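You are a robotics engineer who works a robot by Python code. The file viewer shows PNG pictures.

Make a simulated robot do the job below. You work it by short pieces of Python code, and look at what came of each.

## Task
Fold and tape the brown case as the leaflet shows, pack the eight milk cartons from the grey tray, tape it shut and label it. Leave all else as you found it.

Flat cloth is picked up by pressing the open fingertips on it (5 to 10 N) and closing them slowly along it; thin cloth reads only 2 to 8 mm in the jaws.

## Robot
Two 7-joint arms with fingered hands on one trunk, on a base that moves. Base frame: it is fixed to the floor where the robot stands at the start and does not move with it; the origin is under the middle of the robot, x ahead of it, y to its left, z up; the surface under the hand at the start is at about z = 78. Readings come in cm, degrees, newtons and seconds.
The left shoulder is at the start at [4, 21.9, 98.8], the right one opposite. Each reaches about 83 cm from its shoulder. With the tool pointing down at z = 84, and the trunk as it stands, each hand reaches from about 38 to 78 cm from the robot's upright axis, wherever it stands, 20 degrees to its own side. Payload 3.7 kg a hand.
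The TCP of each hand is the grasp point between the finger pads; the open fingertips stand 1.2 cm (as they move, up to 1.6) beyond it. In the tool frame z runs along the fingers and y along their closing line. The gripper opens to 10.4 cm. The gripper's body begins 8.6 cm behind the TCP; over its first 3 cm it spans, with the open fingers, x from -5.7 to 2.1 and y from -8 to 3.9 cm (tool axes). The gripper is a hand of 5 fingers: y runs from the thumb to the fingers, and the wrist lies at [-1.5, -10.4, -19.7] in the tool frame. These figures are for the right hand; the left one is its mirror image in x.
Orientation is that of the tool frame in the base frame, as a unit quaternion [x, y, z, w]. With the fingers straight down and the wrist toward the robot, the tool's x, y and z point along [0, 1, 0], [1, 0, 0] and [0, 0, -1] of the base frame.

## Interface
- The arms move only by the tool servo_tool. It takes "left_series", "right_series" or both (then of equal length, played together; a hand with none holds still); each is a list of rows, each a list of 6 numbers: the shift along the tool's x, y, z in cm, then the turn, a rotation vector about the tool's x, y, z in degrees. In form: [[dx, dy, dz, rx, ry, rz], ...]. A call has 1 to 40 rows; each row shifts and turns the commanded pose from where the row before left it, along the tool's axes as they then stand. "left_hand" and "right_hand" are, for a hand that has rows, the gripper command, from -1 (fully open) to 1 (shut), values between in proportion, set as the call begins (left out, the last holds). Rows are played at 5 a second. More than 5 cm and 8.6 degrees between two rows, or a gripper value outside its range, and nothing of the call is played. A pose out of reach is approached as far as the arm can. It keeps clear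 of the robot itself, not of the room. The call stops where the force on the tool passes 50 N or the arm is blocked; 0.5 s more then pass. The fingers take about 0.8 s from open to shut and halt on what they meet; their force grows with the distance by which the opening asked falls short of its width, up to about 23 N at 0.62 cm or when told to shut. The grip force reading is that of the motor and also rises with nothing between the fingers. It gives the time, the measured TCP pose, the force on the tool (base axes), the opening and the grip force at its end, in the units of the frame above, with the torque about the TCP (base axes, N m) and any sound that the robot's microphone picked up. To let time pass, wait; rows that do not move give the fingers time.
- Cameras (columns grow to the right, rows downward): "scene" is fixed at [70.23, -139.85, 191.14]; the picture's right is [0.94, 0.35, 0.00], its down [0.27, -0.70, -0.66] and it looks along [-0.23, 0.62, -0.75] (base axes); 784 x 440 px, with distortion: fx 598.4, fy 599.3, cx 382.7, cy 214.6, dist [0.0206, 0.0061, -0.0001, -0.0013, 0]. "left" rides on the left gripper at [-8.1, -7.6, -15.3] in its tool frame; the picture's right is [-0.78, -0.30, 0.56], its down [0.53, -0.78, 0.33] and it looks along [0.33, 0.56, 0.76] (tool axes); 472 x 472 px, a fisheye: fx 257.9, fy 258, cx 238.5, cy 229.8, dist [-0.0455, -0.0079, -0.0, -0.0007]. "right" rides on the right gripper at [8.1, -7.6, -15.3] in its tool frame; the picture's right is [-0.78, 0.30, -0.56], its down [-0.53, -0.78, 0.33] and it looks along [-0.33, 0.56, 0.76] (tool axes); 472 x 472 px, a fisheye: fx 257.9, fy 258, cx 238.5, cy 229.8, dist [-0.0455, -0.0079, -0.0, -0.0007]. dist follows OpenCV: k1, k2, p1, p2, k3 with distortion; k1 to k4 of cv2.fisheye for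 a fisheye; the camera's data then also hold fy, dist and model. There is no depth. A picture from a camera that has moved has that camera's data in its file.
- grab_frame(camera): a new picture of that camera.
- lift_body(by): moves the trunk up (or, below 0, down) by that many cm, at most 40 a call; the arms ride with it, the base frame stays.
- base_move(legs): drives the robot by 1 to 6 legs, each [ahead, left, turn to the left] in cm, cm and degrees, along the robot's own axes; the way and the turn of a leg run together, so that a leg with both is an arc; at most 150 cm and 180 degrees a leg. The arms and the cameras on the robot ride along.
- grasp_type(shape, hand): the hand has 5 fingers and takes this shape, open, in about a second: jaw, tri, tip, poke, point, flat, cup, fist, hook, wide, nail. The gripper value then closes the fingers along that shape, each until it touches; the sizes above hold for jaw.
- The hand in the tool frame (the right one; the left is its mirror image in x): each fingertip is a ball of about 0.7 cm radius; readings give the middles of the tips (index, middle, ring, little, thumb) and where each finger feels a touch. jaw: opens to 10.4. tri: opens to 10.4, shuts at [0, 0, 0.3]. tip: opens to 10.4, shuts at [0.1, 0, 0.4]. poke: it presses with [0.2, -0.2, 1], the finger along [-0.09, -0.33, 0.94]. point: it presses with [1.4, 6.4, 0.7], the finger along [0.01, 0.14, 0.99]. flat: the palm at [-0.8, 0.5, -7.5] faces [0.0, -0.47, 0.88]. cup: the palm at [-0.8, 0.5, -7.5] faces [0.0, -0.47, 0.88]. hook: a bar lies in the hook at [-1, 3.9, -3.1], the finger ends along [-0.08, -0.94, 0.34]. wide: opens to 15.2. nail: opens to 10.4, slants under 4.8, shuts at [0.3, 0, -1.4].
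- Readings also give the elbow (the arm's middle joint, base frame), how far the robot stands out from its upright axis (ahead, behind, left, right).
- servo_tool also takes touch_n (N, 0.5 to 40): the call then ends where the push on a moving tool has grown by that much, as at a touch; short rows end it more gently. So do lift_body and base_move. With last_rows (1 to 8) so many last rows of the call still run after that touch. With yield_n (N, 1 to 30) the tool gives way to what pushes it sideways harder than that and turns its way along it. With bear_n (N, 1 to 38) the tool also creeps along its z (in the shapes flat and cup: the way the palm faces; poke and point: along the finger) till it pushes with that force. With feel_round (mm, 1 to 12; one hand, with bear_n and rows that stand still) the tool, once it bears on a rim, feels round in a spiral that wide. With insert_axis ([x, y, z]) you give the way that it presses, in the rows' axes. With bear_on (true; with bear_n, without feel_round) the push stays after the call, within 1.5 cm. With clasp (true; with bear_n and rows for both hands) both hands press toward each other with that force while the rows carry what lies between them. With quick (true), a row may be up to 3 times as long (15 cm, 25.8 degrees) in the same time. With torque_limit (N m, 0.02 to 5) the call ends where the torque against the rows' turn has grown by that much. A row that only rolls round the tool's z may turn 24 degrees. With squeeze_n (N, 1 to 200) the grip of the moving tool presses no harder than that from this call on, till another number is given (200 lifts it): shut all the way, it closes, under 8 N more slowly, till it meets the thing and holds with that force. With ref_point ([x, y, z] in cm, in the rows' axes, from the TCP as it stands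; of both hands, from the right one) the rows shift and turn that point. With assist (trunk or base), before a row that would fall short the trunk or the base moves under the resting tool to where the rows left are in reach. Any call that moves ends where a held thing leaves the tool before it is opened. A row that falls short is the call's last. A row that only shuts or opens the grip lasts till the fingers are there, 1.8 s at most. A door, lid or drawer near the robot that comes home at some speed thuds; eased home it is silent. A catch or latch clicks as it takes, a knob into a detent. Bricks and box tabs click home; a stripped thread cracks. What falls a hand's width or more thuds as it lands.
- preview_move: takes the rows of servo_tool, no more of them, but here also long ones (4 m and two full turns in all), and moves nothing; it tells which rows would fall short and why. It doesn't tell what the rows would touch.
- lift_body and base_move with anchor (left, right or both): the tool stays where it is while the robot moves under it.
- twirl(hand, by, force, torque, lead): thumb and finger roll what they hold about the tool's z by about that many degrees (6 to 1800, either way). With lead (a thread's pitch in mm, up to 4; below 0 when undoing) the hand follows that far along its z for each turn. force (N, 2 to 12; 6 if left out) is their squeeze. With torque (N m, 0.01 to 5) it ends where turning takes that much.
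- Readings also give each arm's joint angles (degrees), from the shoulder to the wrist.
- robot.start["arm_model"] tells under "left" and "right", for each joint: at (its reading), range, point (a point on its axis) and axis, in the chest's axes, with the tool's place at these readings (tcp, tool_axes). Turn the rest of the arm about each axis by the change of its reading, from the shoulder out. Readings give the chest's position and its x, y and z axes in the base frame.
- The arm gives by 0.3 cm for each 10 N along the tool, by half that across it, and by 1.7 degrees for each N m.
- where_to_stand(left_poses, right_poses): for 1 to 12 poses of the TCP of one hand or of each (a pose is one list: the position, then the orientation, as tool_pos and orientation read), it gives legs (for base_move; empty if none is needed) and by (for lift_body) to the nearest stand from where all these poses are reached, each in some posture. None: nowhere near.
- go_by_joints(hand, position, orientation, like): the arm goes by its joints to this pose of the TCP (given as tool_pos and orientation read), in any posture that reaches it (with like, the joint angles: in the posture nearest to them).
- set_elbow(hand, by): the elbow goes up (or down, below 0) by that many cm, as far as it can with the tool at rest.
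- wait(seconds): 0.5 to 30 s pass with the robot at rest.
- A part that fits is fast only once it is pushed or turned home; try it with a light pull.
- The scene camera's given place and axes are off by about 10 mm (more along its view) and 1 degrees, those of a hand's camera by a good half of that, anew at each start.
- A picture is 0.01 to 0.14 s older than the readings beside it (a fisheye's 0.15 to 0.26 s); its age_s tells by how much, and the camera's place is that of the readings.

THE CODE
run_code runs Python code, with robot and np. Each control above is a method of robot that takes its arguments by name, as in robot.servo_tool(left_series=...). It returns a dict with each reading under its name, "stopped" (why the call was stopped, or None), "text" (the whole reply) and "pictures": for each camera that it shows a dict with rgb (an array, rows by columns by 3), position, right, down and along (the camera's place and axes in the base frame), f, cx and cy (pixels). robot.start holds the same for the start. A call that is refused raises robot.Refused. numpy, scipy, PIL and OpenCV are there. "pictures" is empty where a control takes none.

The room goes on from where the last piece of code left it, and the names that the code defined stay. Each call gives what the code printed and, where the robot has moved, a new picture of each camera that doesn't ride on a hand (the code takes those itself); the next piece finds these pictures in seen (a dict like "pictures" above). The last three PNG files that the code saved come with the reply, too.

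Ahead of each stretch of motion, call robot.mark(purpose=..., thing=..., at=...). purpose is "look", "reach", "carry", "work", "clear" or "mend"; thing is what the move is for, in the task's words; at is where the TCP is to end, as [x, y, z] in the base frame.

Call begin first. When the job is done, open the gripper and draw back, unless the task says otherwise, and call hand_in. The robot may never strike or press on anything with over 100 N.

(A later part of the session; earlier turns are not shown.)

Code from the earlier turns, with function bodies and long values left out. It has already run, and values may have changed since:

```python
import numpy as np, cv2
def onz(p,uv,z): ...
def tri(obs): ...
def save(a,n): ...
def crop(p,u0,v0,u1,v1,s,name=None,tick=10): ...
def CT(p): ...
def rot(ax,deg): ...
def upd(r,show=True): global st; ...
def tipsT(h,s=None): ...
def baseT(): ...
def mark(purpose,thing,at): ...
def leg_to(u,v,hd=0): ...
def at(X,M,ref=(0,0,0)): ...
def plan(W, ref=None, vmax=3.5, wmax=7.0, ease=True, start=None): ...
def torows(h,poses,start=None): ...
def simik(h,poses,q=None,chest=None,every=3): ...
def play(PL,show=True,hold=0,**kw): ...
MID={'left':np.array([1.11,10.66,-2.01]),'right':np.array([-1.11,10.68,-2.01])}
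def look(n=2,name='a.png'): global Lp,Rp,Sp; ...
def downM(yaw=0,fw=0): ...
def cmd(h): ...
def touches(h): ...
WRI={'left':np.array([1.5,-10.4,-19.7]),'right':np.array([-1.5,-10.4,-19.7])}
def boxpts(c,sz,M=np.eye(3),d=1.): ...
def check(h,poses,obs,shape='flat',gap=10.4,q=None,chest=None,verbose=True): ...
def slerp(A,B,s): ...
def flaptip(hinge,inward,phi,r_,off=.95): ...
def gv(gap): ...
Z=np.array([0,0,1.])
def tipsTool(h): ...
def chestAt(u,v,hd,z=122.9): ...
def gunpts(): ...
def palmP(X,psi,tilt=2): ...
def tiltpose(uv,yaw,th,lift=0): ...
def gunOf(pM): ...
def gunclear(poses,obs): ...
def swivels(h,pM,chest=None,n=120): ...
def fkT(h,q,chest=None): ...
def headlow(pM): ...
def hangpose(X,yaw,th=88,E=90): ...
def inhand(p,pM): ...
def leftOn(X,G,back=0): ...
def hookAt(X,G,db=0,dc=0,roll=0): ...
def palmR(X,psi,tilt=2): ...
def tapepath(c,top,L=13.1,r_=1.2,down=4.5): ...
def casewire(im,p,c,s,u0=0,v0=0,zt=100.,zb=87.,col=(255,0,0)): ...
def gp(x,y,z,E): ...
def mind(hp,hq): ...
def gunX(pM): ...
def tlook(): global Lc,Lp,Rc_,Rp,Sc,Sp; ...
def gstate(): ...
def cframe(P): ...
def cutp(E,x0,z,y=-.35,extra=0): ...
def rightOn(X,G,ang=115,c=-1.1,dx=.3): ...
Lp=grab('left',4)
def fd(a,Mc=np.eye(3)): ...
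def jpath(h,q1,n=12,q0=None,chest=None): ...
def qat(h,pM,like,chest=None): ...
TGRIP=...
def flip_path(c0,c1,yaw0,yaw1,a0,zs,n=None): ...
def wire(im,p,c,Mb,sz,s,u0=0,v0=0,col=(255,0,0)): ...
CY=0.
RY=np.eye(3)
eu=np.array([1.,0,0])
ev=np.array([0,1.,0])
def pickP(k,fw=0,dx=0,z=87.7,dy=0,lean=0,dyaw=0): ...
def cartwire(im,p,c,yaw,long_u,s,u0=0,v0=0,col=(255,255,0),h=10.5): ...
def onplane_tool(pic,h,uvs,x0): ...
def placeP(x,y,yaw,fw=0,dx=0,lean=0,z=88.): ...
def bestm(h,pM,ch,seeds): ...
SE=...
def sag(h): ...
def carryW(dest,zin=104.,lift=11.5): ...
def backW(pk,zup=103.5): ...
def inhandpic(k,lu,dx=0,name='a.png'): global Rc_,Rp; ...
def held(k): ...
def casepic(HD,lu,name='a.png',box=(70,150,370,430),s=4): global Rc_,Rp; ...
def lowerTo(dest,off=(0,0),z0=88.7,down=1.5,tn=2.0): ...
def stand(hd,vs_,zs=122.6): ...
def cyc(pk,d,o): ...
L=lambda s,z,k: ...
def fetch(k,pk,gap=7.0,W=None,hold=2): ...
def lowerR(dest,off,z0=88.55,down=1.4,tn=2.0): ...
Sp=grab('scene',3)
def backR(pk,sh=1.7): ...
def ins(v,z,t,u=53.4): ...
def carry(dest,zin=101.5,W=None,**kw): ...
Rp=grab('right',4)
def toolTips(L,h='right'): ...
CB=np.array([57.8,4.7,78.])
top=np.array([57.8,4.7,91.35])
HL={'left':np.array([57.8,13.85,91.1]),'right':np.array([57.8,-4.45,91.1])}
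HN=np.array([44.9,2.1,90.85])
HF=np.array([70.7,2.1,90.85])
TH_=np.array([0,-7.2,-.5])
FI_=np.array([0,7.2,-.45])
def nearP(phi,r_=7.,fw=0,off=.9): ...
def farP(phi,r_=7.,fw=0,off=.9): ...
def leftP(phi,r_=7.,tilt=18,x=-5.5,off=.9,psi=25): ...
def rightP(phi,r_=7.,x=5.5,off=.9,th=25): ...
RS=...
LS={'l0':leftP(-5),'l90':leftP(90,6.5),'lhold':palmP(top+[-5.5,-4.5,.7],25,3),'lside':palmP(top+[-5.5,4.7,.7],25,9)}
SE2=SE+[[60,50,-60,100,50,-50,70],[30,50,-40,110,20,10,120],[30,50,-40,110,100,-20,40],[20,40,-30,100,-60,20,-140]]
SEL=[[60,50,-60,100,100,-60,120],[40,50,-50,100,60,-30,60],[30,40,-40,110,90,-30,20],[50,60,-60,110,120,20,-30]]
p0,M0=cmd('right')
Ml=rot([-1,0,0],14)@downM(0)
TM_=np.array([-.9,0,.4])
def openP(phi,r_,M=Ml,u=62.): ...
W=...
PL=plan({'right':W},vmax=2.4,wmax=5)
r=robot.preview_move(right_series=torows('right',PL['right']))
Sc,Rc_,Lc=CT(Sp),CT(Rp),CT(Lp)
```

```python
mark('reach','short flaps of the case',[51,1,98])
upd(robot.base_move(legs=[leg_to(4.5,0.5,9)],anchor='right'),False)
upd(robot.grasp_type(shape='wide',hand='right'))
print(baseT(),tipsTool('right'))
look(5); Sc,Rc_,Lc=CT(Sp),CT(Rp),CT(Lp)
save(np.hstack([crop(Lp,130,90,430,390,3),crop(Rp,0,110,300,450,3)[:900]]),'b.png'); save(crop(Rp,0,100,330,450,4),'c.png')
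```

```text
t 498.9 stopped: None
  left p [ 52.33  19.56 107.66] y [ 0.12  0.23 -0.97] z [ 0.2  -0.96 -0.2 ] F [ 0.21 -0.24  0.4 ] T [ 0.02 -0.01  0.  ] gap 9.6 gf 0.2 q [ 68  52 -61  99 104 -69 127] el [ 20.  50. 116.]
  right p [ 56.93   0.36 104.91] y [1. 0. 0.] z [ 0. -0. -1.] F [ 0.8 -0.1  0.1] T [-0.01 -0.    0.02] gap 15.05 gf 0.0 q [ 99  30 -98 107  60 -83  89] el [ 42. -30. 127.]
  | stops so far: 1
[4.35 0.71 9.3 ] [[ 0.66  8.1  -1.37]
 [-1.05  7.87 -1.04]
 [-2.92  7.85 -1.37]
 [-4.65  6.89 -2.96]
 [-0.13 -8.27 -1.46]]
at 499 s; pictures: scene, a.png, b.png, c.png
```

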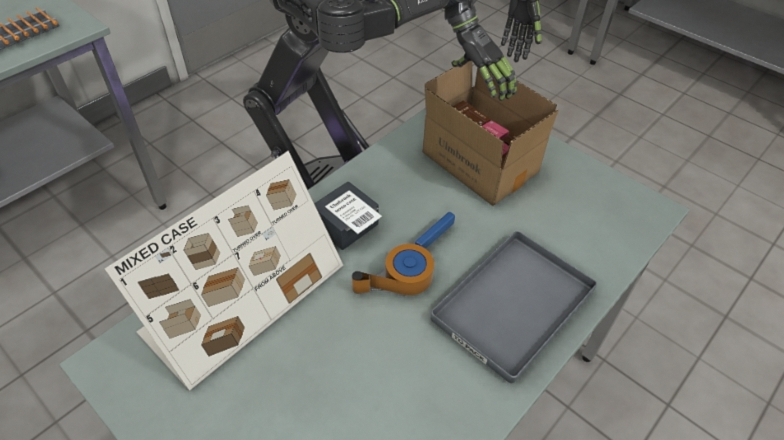

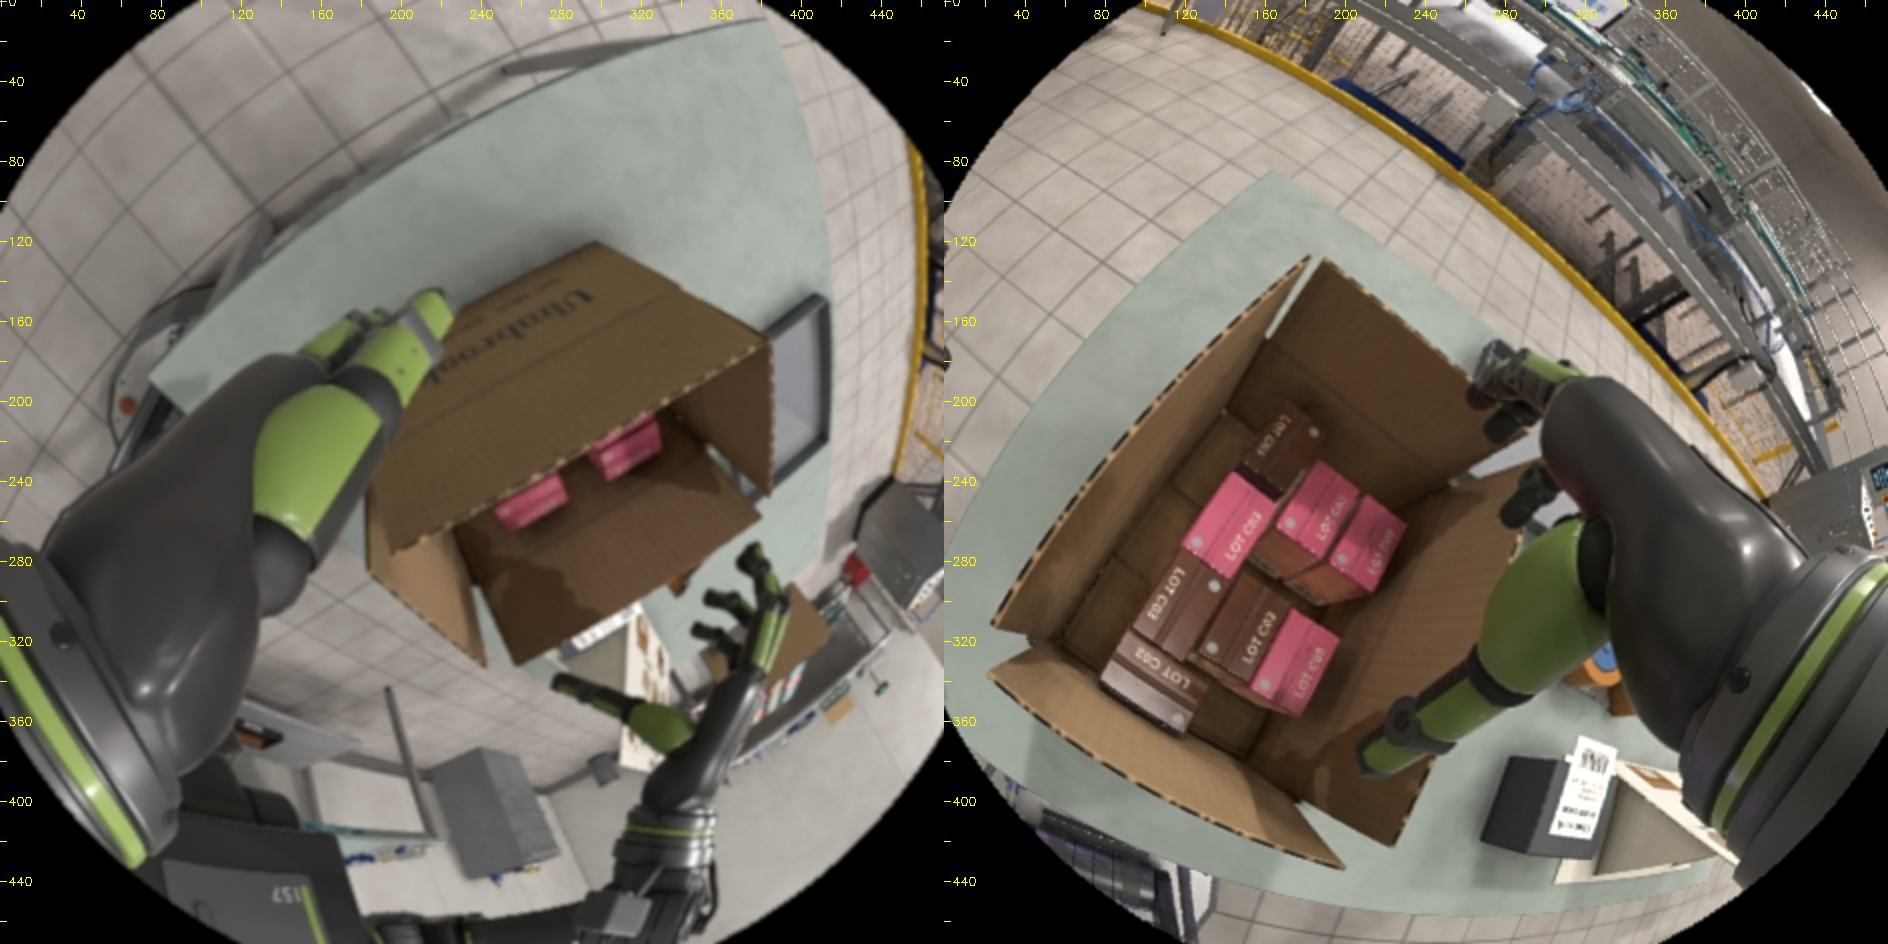

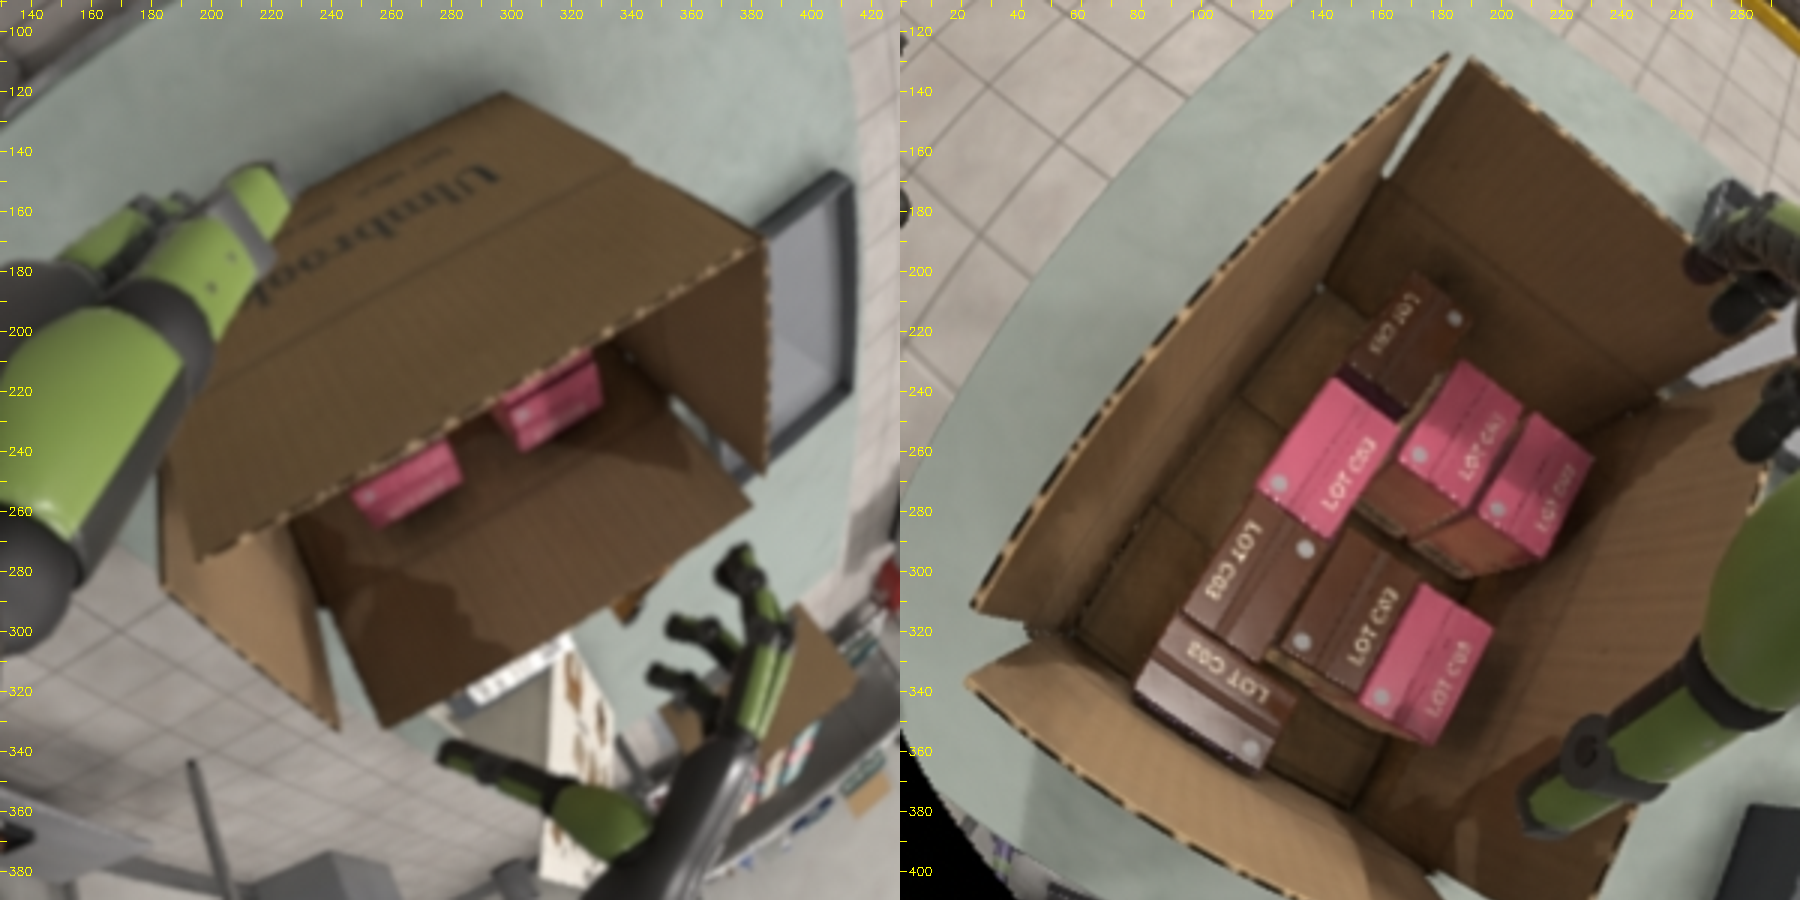

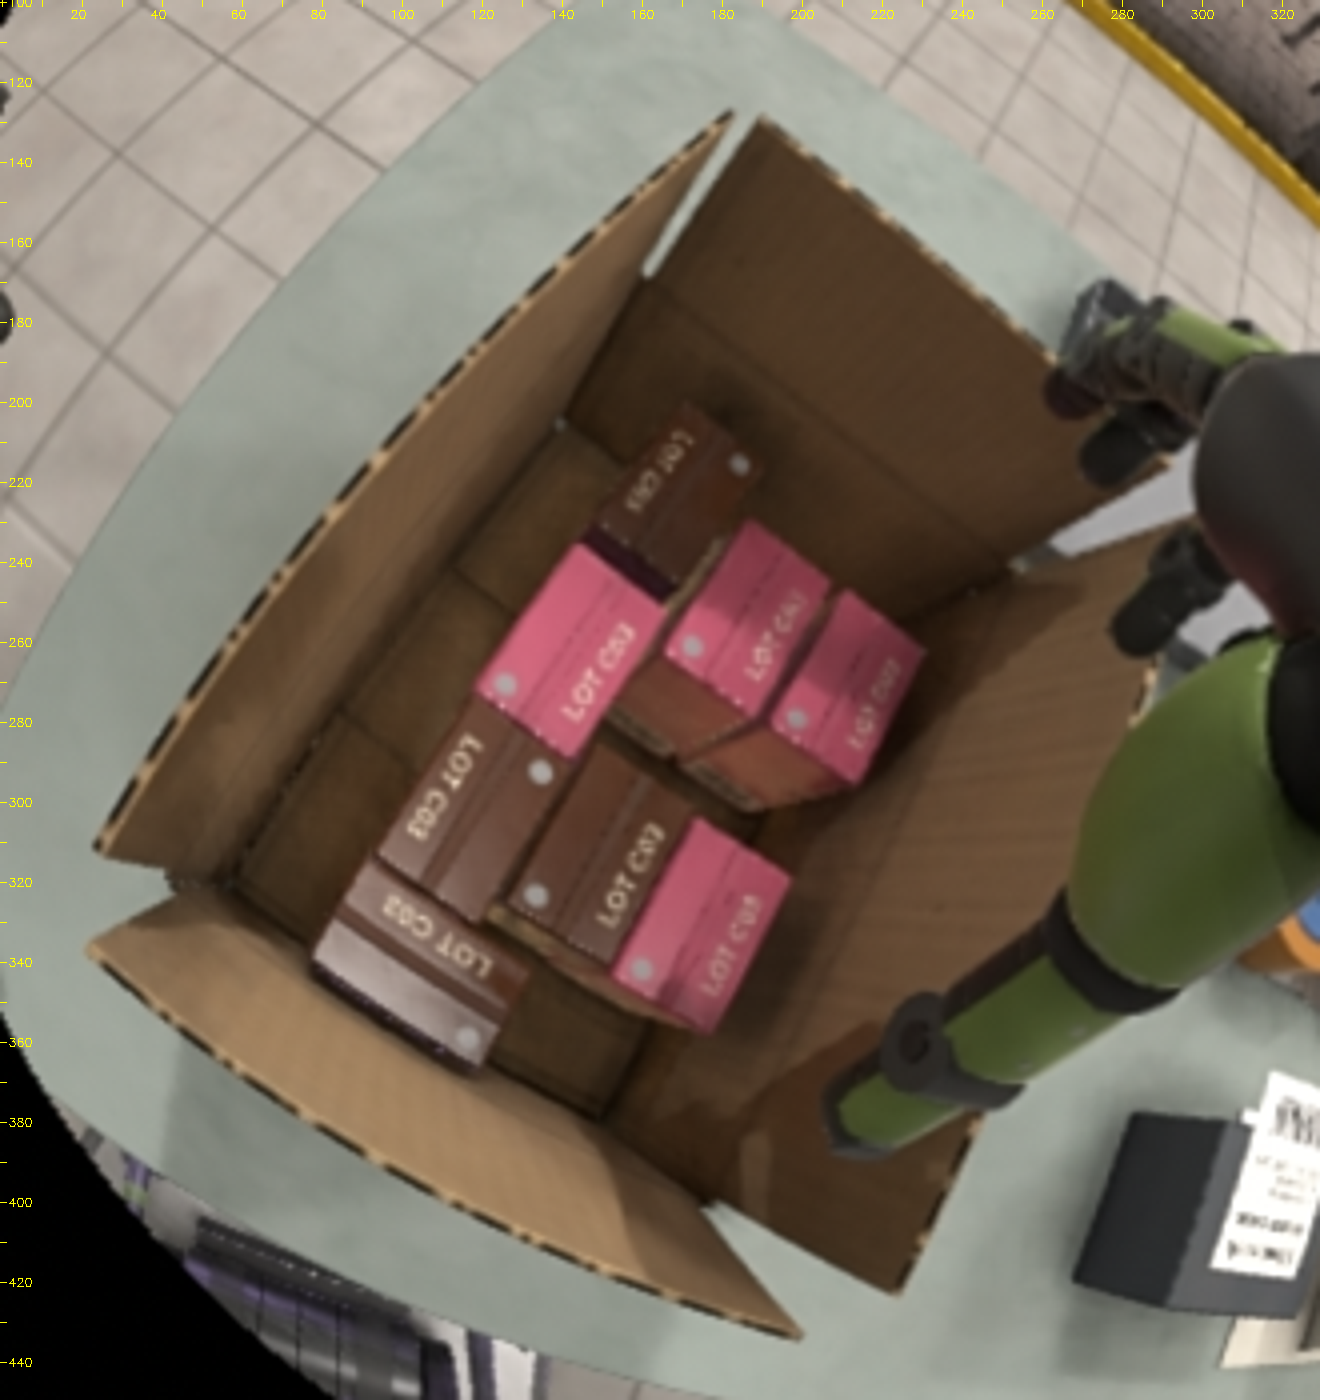

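```python
prs={'FRh':((353.5,222),(253,241)),'NRh':((237,292),(178,401)),'FLh':((340,143),(161,168.5)),'Ln':((195,275.5),(24,312)),'Lf':((383,170),(183,128)),'Nl':((184,284),(22,337)),'Nr':((243,333),(200,434)),'Rn':((257,332),(224,423)),'Fr':((385,248),(292,216))}
for k,(a,b) in prs.items(): print(k,tri([(Lc,a),(Rc_,b)]))
print(onz(Rc_,[(43,319),(161,168.5),(253,241),(178,401)],91.0))
print(onz(Lc,[(297,120)],78),onz(Lc,[(380,258)],99.8))
```

```text
FRh (array([70.63, -6.74, 91.16]), [0.11, 0.11])
NRh (array([44.9 , -4.35, 91.2 ]), [0.04, 0.04])
FLh (array([72.19, 10.89, 90.96]), [0.12, 0.12])
Ln (array([ 46.73,  14.1 , 100.07]), [0.04, 0.04])
Lf (array([ 71.92,  11.24, 100.27]), [0.02, 0.02])
Nl (array([44.74, 13.54, 99.68]), [0.0, 0.0])
Nr (array([43.29, -3.76, 99.67]), [0.03, 0.03])
Rn (array([45.05, -5.68, 99.85]), [0.06, 0.06])
Fr (array([71.41, -6.59, 99.85]), [0.0, 0.0])
[[46.51 13.84 91.  ]
 [72.31 10.87 91.  ]
 [70.87 -6.88 91.  ]
 [44.9  -4.45 91.  ]]
[[72.   10.91 78.  ]] [[70.15 -8.68 99.8 ]]
at 499 s; pictures: none, as the robot has not moved
```

```python
def setcase(c,yaw):
    global CB,CY,RY,eu,ev,top,HL,HN,HF
    CB=np.r_[c[:2],78.]; CY=yaw; RY=rot(Z,yaw); eu=RY[:,0].copy(); ev=RY[:,1].copy(); top=CB+13.35*Z
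    HL={'left':CB+9.05*ev+13.1*Z,'right':CB-9.05*ev+13.1*Z}; HN=CB-12.9*eu-2.6*ev+12.8*Z; HF=CB+12.9*eu-2.6*ev+12.8*Z
setcase(np.array([58.6,3.4]),-5.5)
def nearP(phi,r_=7.,fw=0,off=.9): return at(flaptip(HN,eu,phi,r_,off),RY@downM(0,fw),TH_)
def farP(phi,r_=7.,fw=0,off=.9): return at(flaptip(HF,-eu,phi,r_,off),RY@downM(0,fw),FI_)
def leftP(phi,r_=7.,tilt=18,x=-5.5,off=.9,psi=28): return palmP(flaptip(HL['left']+x*eu,-ev,phi,r_,off),psi,tilt)
l0,r0=cmd('left'),cmd('right')
LT=leftP(-2,7.2,off=3.); N0=nearP(-10,7.2,fw=-6,off=2.4)
RW=[(r0[0]+(N0[0]-r0[0])*[.5,.5,.03],slerp(r0[1],N0[1],.5)),(N0[0]+[0,0,5.0],N0[1]),N0]
tip=lambda pM: pM[0]+pM[1]@MID['left']
LW=[at(tip(l0)+(tip(LT)-tip(l0))*s+[0,b_,0],slerp(l0[1],LT[1],k),MID['left']) for s,b_,k in((.3,0,.35),(.65,0,.72),(1,0,1))]
PL=plan({'left':LW,'right':RW},ref={'left':MID['left']},vmax=3.4,wmax=6.5)
CASEP=boxpts(CB+11.1*Z,[26.2,18.6,22.2],RY)
check('left',PL['left'],{'case':CASEP}); simik('left',PL['left'],every=4)
r=robot.preview_move(**{h+'_series':torows(h,PL[h]) for h in PL}); print(len(PL['left']),r['text'][:200])
if r['text'].startswith('every'):
    mark('reach','short flaps of the case',N0[0])
    play(PL,right_hand=1-2*13/15.2)
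    print(tipsTool('right'),tipsT('right'))
    look(2)
```

```text
left n 27 ik err 0.0 margin 31 q [ 52  51 -54  94 101 -62 -50] el [ 18.  49. 110.] {'hand-case': (2.3, 26)}
left 0 [ 67  52 -61 100 103 -69 125] err 0.0 el [ 20.  50. 115.] wr [ 45.  36. 121.]
left 4 [ 64  55 -59 107 101 -66 103] err 0.0 el [ 18.  51. 115.] wr [ 43.  35. 120.]
left 8 [ 59  58 -59 112  98 -62  78] err 0.0 el [ 17.  51. 114.] wr [ 40.  35. 119.]
left 12 [ 55  60 -58 113  97 -59  50] err 0.0 el [ 15.  52. 113.] wr [ 39.  35. 117.]
left 16 [ 52  60 -57 110  99 -57  19] err 0.0 el [ 15.  52. 113.] wr [ 40.  37. 114.]
left 20 [ 50  58 -56 104 100 -57 -12] err 0.0 el [ 15.  51. 111.] wr [ 42.  38. 113.]
left 24 [ 51  53 -54  96 101 -61 -42] err 0.0 el [ 17.  50. 110.] wr [ 45.  38. 112.]
left 26 [ 52  51 -54  94 101 -62 -50] err 0.0 el [ 18.  49. 110.] wr [ 46.  38. 112.]
27 every row is in reach
left fingertips at the last pose, as now bent (base frame): [[54.0, -4.9, 98.4], [56.3, -6.0, 98.1], [58.5, -5.0, 98.4], [60.7, -2.7, 99.2], [51.2, -0.7, 100.0]]
right fingertips
t 505.5 stopped: None
  left p [49.32 25.25 94.33] y [ 0.38 -0.91  0.18] z [ 0.07 -0.16 -0.98] F [ 0.15 -0.37  0.1 ] T [ 0.   -0.01  0.  ] gap 9.6 gf 0.0 q [ 50  50 -52  93 101 -63 -51] el [ 18.  49. 110.]
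  right p [48.95  2.   96.54] y [ 0.99 -0.09 -0.11] z [-0.11  0.01 -0.99] F [-1.21 -0.72  4.8 ] T [0.02 0.22 0.04] gap 13.04 gf 0.0 q [  90   26 -101  114   56  -88  107] el [ 43. -28. 123.]
  | right_touch: [-, -, -, -, [-0.13, -5.61, -2.78]]
  | left joints allow a turn about the tool's z of: [140.0, -190.0]
  | right joints allow a turn about the tool's z of: [90.0, -240.0]
  | stops so far: 1
[[ 0.62  7.25 -0.51]
 [-1.1   7.16 -0.42]
 [-2.86  7.19 -0.8 ]
 [-4.36  6.9  -2.74]
 [ 0.04 -7.23 -0.62]] [[56.24  1.95 96.26]
 [55.99  0.25 96.18]
 [55.9  -1.51 96.56]
 [55.68 -2.99 98.52]
 [41.87  2.69 97.94]]
at 505 s; pictures: scene, a.png
```

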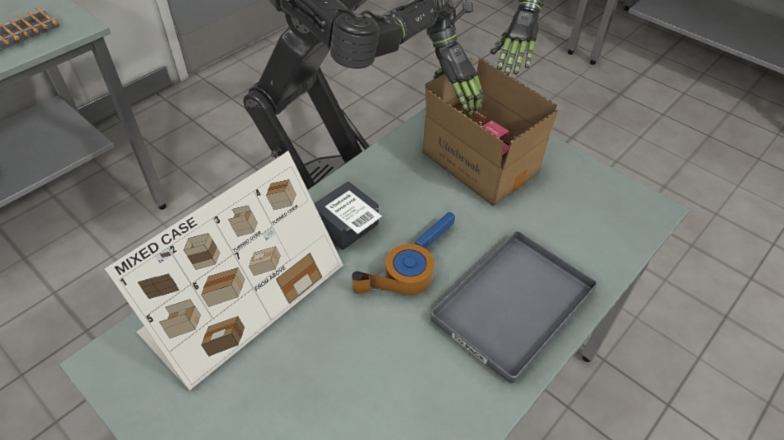

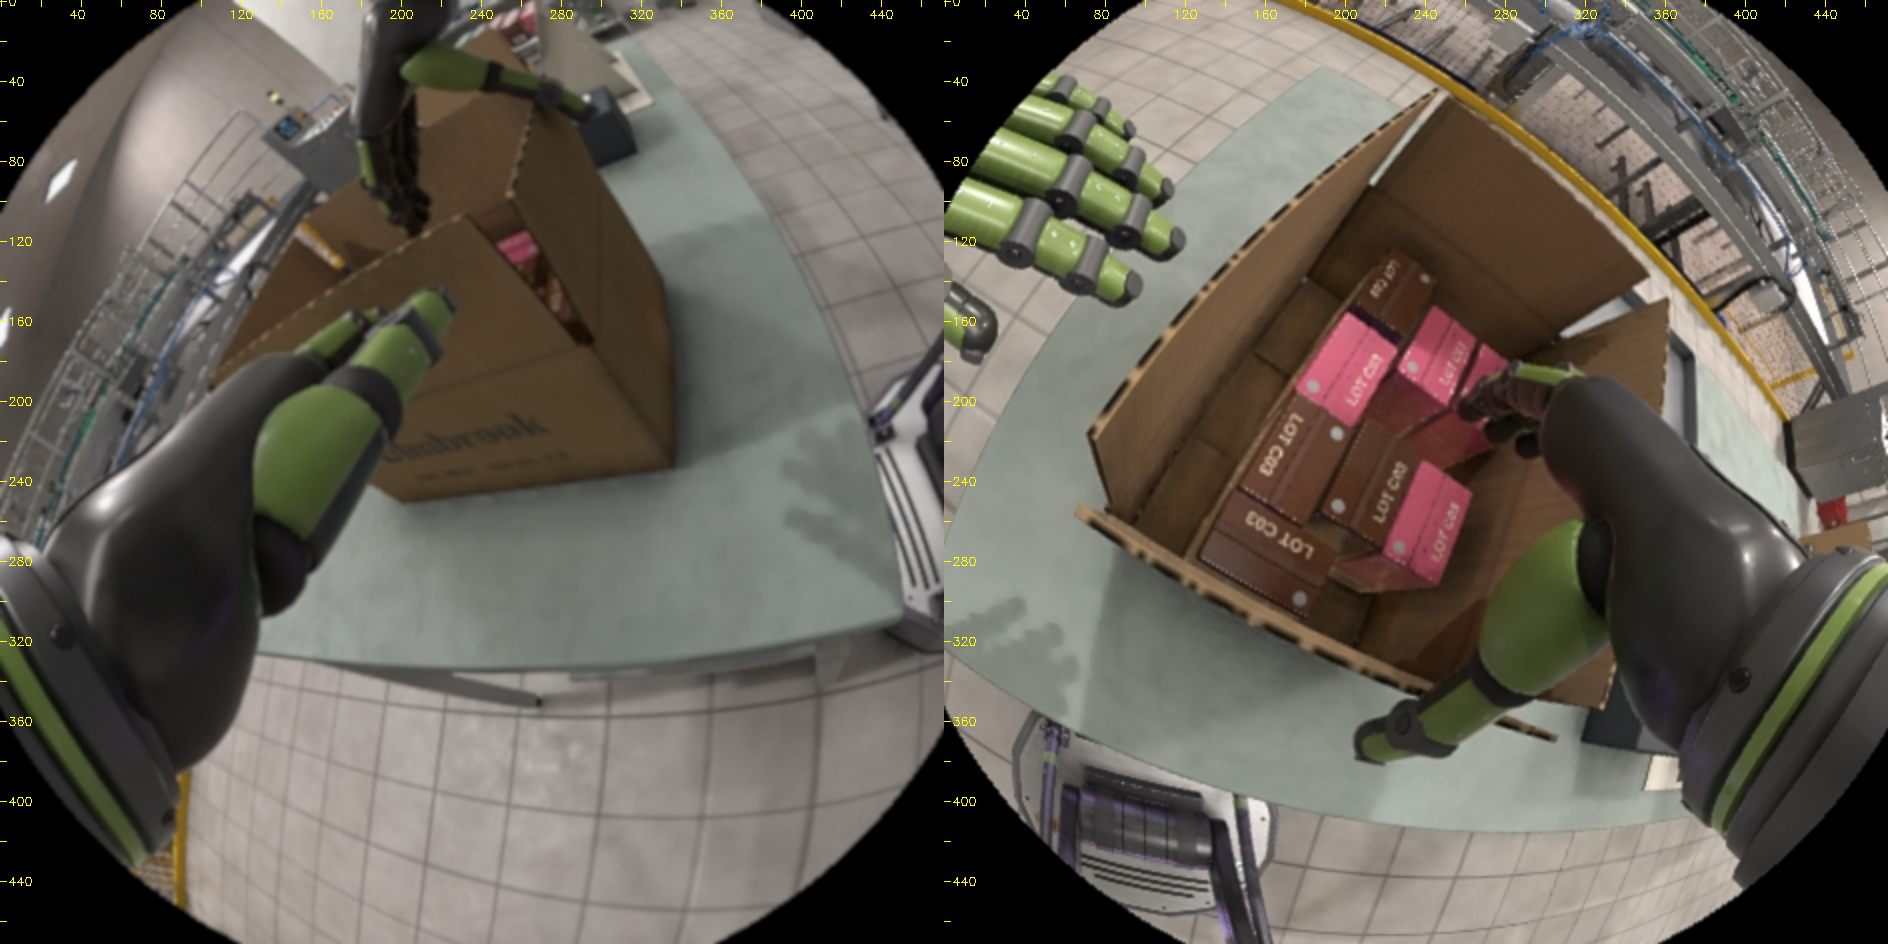

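```python
TH_=np.array([0,-7.23,-.6]); FI_=np.array([0,7.2,-.47])
W=[nearP(-8,7.6,-6,2.2),nearP(8,7.4,-5,1.45),nearP(28,7.2,-3,.95),nearP(50,7.1,-1),nearP(72,7,0),nearP(95,7,0)]
PL=plan({'right':W},vmax=1.8,wmax=5)
mark('work','near short flap of the case',W[-1][0])
r=play(PL,hold=1)
print(tipsT('right'))
look(2)
```

```text
t 507.9 stopped: None
  left p [49.33 25.25 94.33] y [ 0.38 -0.91  0.18] z [ 0.07 -0.16 -0.98] F [0.1 0.8 0.6] T [-0.01  0.02  0.01] gap 9.6 gf 0.1 q [ 52  51 -54  93 102 -62 -51] el [ 17.  49. 110.]
  right p [59.55  0.77 90.55] y [ 1.   -0.1  -0.01] z [-0.01  0.   -1.  ] F [-2.03  0.45  3.2 ] T [ 0.03  0.22 -0.03] gap 13.06 gf 0.1 q [  85   24 -106   94   45  -74   98] el [ 43. -27. 119.]
  | right_touch: [-, -, -, -, [0.02, -7.36, -0.02]]
  | right joints allow a turn about the tool's z of: [110.0, -60.0]
  | stops so far: 1
[[66.83  0.66 91.01]
 [66.56 -1.04 90.92]
 [66.42 -2.79 91.3 ]
 [66.02 -4.19 93.29]
 [52.25  1.49 91.24]]
at 508 s; pictures: scene, a.png
```

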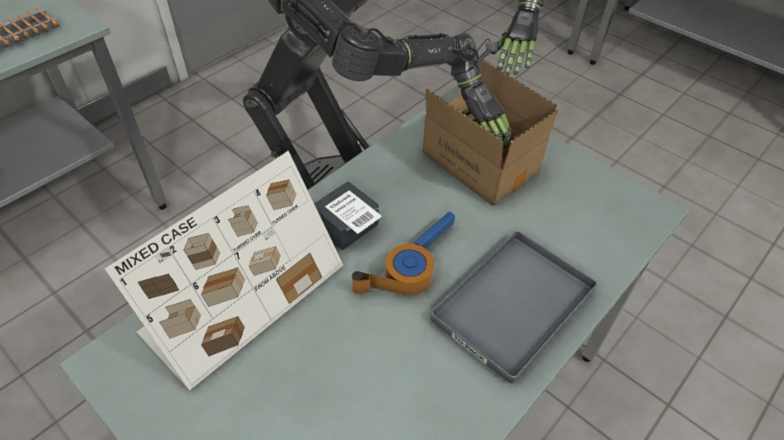

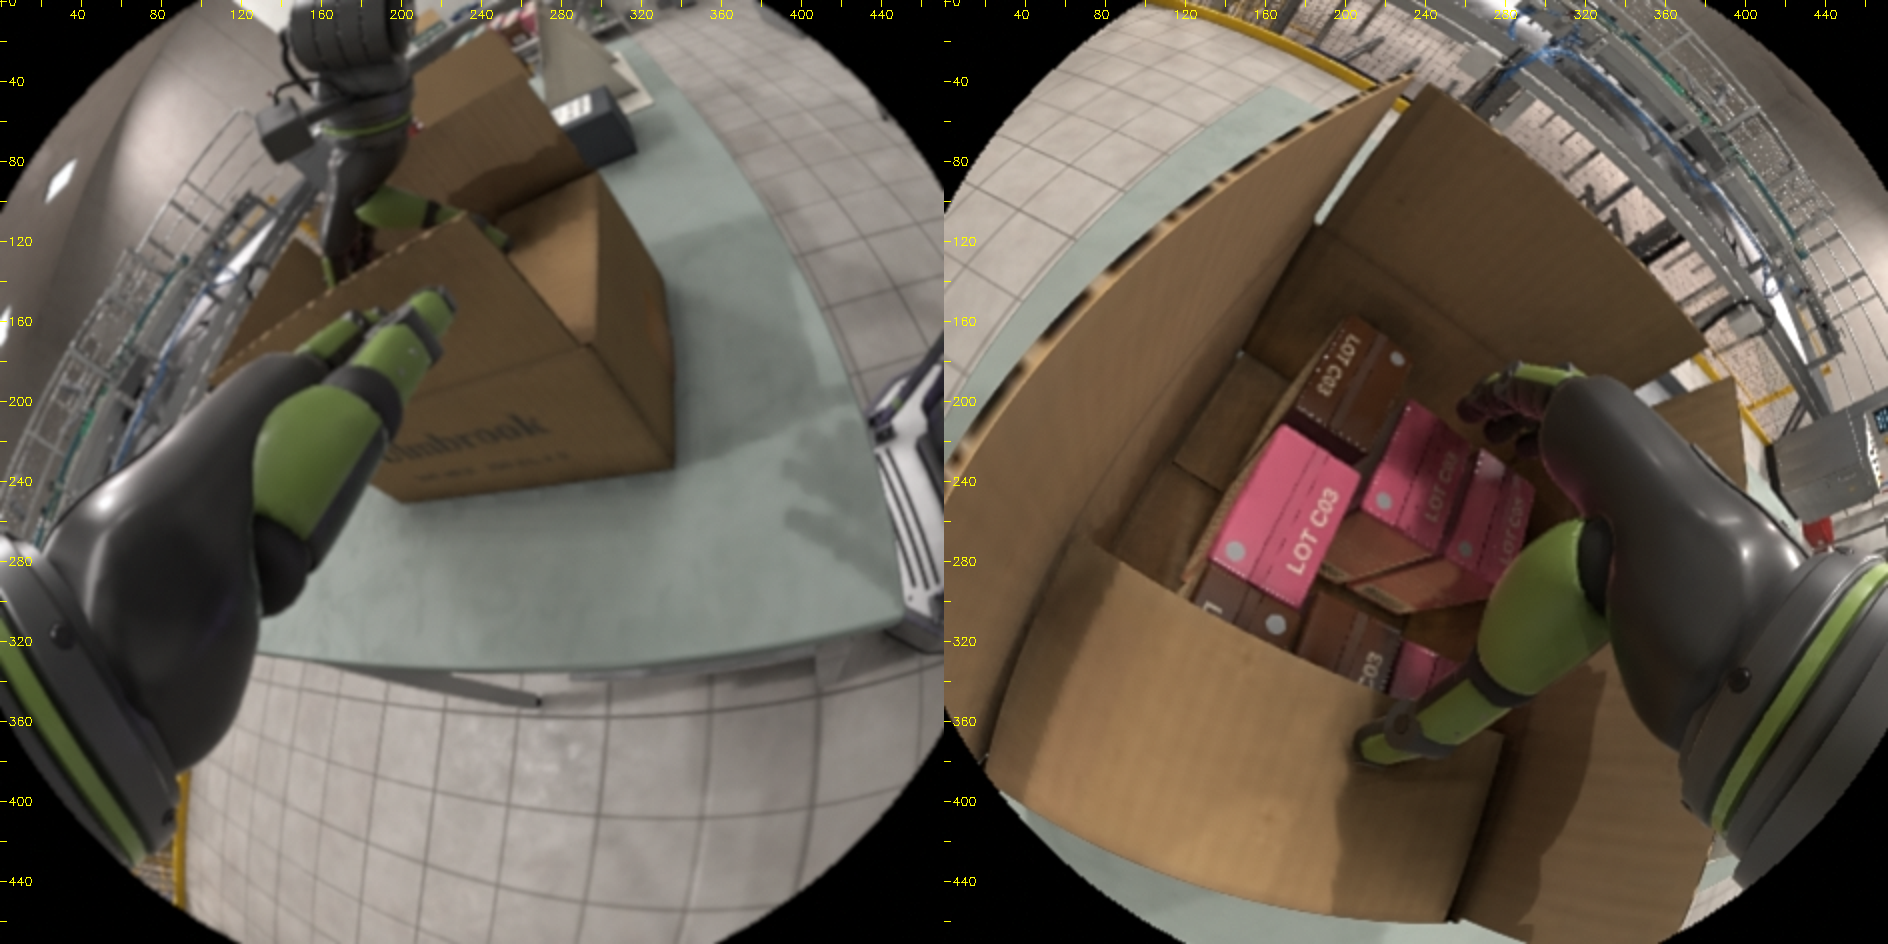

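```python
p0,M0=cmd('right'); F0=farP(-3,7.2,-12,1.7)
W=[(p0+[-.3,0,3],M0),(p0+[0,0,7.5],slerp(M0,F0[1],.35)),(p0+(F0[0]-p0)*[.35,.35,0]+[0,0,11.6],slerp(M0,F0[1],.7)),(F0[0]+[-1,0,4.4],F0[1]),(F0[0]+[0,0,2.6],F0[1]),F0]
W2=[farP(5,7.2,-12),farP(25,7.1,-12),farP(48,6.8,-12),farP(70,6.4,-12),farP(88,6.1,-10),farP(92,6.1,-5),(CB-2.6*ev-.3*eu+12.7*Z,RY@downM(0))]
P1_=plan({'right':W},vmax=3,wmax=5)['right']; P2_=plan({'right':W2},vmax=1.8,wmax=4,start={'right':F0})['right']
mark('work','far short flap of the case',W2[-1][0])
r=play({'right':P1_+P2_},hold=1)
print(tipsT('right'))
look(2)
```

```text
t 512.5 stopped: None
  left p [49.32 25.23 94.35] y [ 0.38 -0.91  0.18] z [ 0.07 -0.16 -0.98] F [0.74 0.31 0.1 ] T [0.01 0.01 0.  ] gap 9.6 gf 0.0 q [ 51  51 -54  93 102 -62 -51] el [ 18.  49. 110.]
  right p [57.92  0.97 91.04] y [ 1.  -0.1 -0. ] z [-0.  0. -1.] F [0.32 0.02 6.4 ] T [ 0.    0.08 -0.08] gap 12.85 gf 0.0 q [  85   25 -106   98   45  -76  101] el [ 43. -27. 120.]
  | right_touch: [-, [-0.84, 7.42, 0.42], -, -, [0.02, -7.28, 0.06]]
  | right joints allow a turn about the tool's z of: [120.0, -60.0]
  | stops so far: 1
[[65.01  0.86 91.64]
 [64.89 -0.87 91.29]
 [64.8  -2.58 91.81]
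 [64.4  -3.98 93.8 ]
 [50.65  1.6  91.6 ]]
at 512 s; pictures: scene, a.png
```

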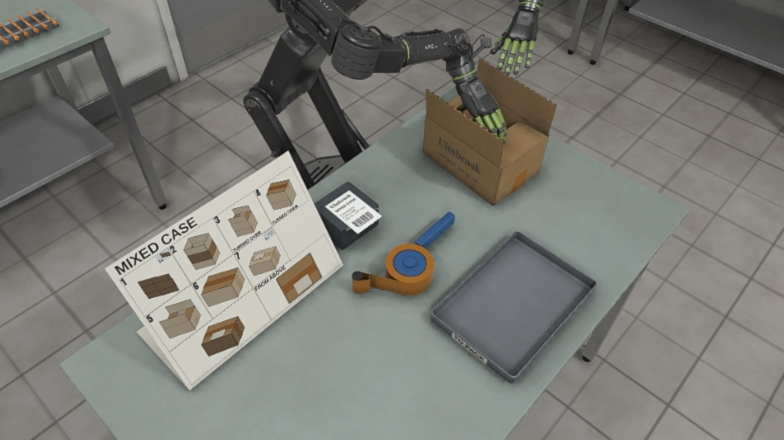

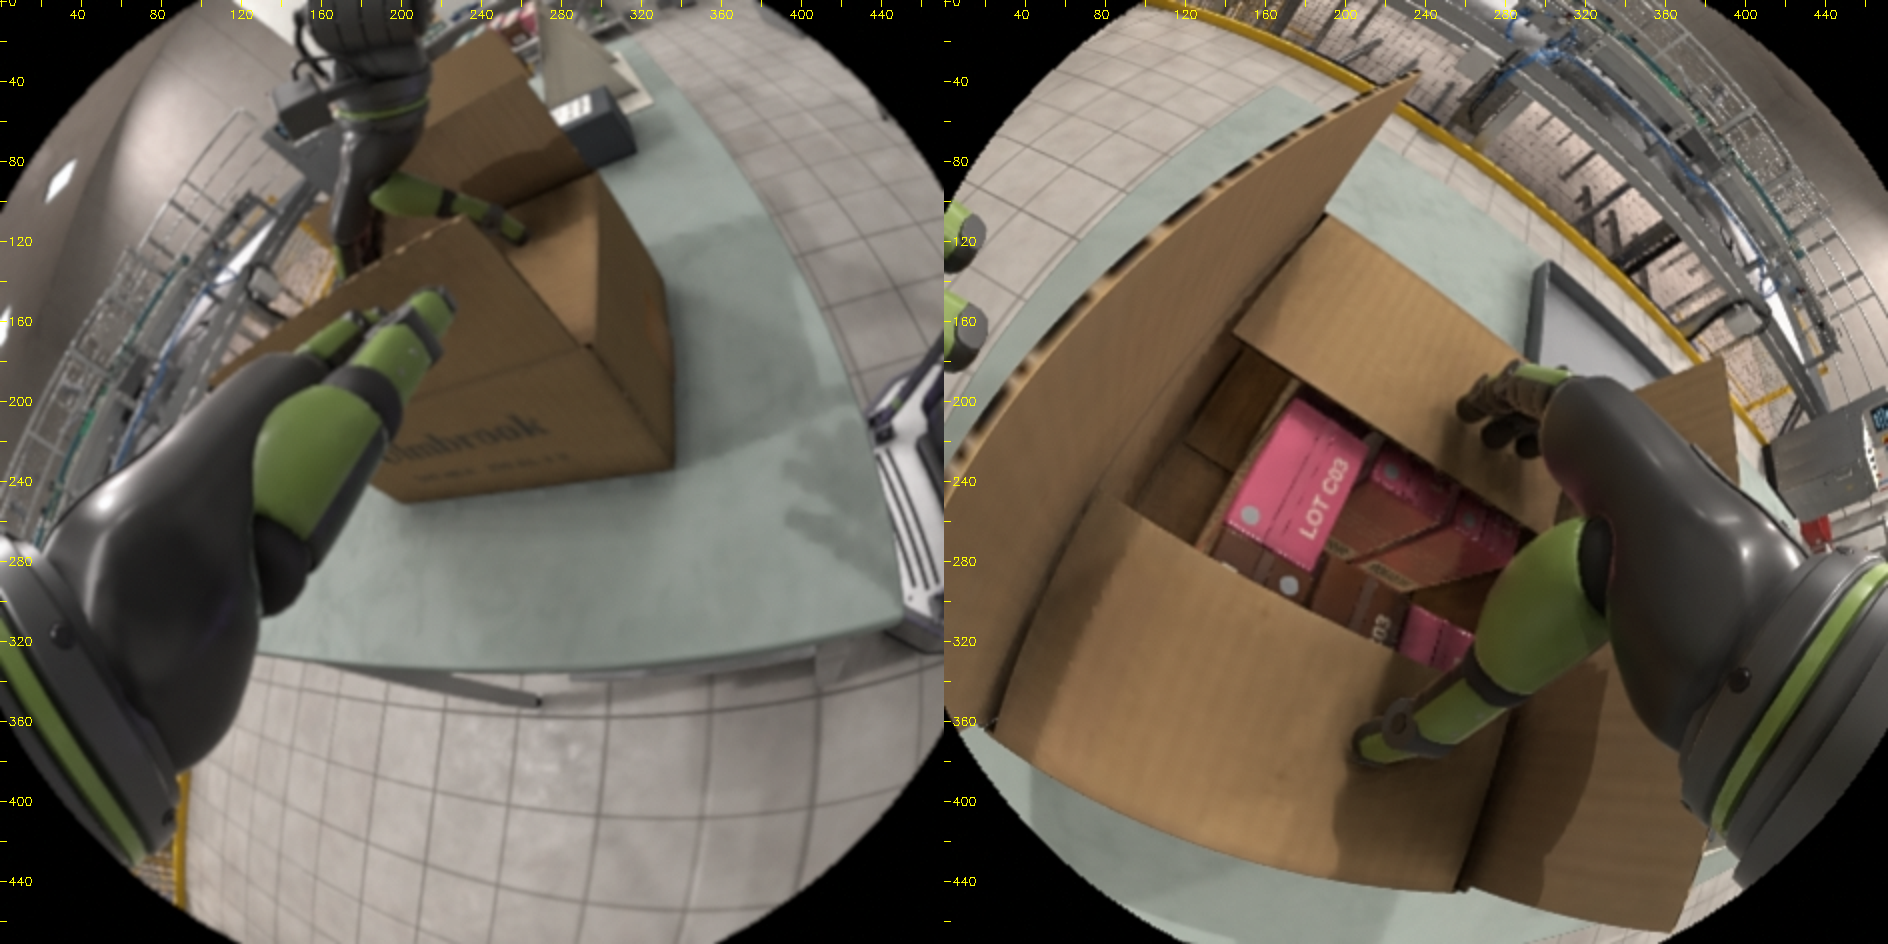

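```python
W=[leftP(-2,7.2,off=1.),leftP(15,7.2),leftP(35,7.1),leftP(55,7.0),leftP(75,6.9),leftP(90,6.8,off=.8)]
PL=plan({'left':W},ref={'left':MID['left']},vmax=1.6,wmax=5); n=len(PL['left']); p0,M0=cmd('right')
PL['right']=[(p0-[0,0,.25*min(1,(i+1)/2)],M0) for i in range(n)]
mark('work','left long flap of the case',W[-1][0])
r=play(PL,hold=1)
print(tipsT('left'),touches('left'))
look(2)
```

```text
t 515.2 stopped: None
  left p [48.44 15.01 88.32] y [ 0.38 -0.91  0.19] z [ 0.07 -0.18 -0.98] F [0.41 0.82 3.1 ] T [-0.41 -0.14  0.05] gap 0.0 gf 0.2 q [ 46  41 -60  97  87 -51 -40] el [ 20.  45. 106.]
  right p [58.12  1.04 90.72] y [ 1.   -0.09  0.  ] z [ 0.  0. -1.] F [-0.09  0.72  5.7 ] T [-0.02 -0.03  0.12] gap 13.04 gf 0.0 q [  85   25 -107   98   44  -76  101] el [ 43. -27. 120.]
  | left_touch: [[-1.05, 9.51, -1.83], [0.9, 10.66, -1.62], -, -, -]
  | right_touch: [-, [-0.89, 7.58, 0.41], -, -, [-0.04, -7.15, 0.06]]
  | left joints allow a turn about the tool's z of: [150.0, -120.0]
  | right joints allow a turn about the tool's z of: [120.0, -60.0]
  | stops so far: 1
[[50.77  6.37 92.39]
 [53.12  6.   92.39]
 [54.96  7.9  92.67]
 [56.06 10.99 93.33]
 [46.51  9.15 94.08]] [array([50.92,  6.31, 91.93]), array([53.17,  5.98, 91.95]), None, None, None]
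at 515 s; pictures: scene, a.png
```

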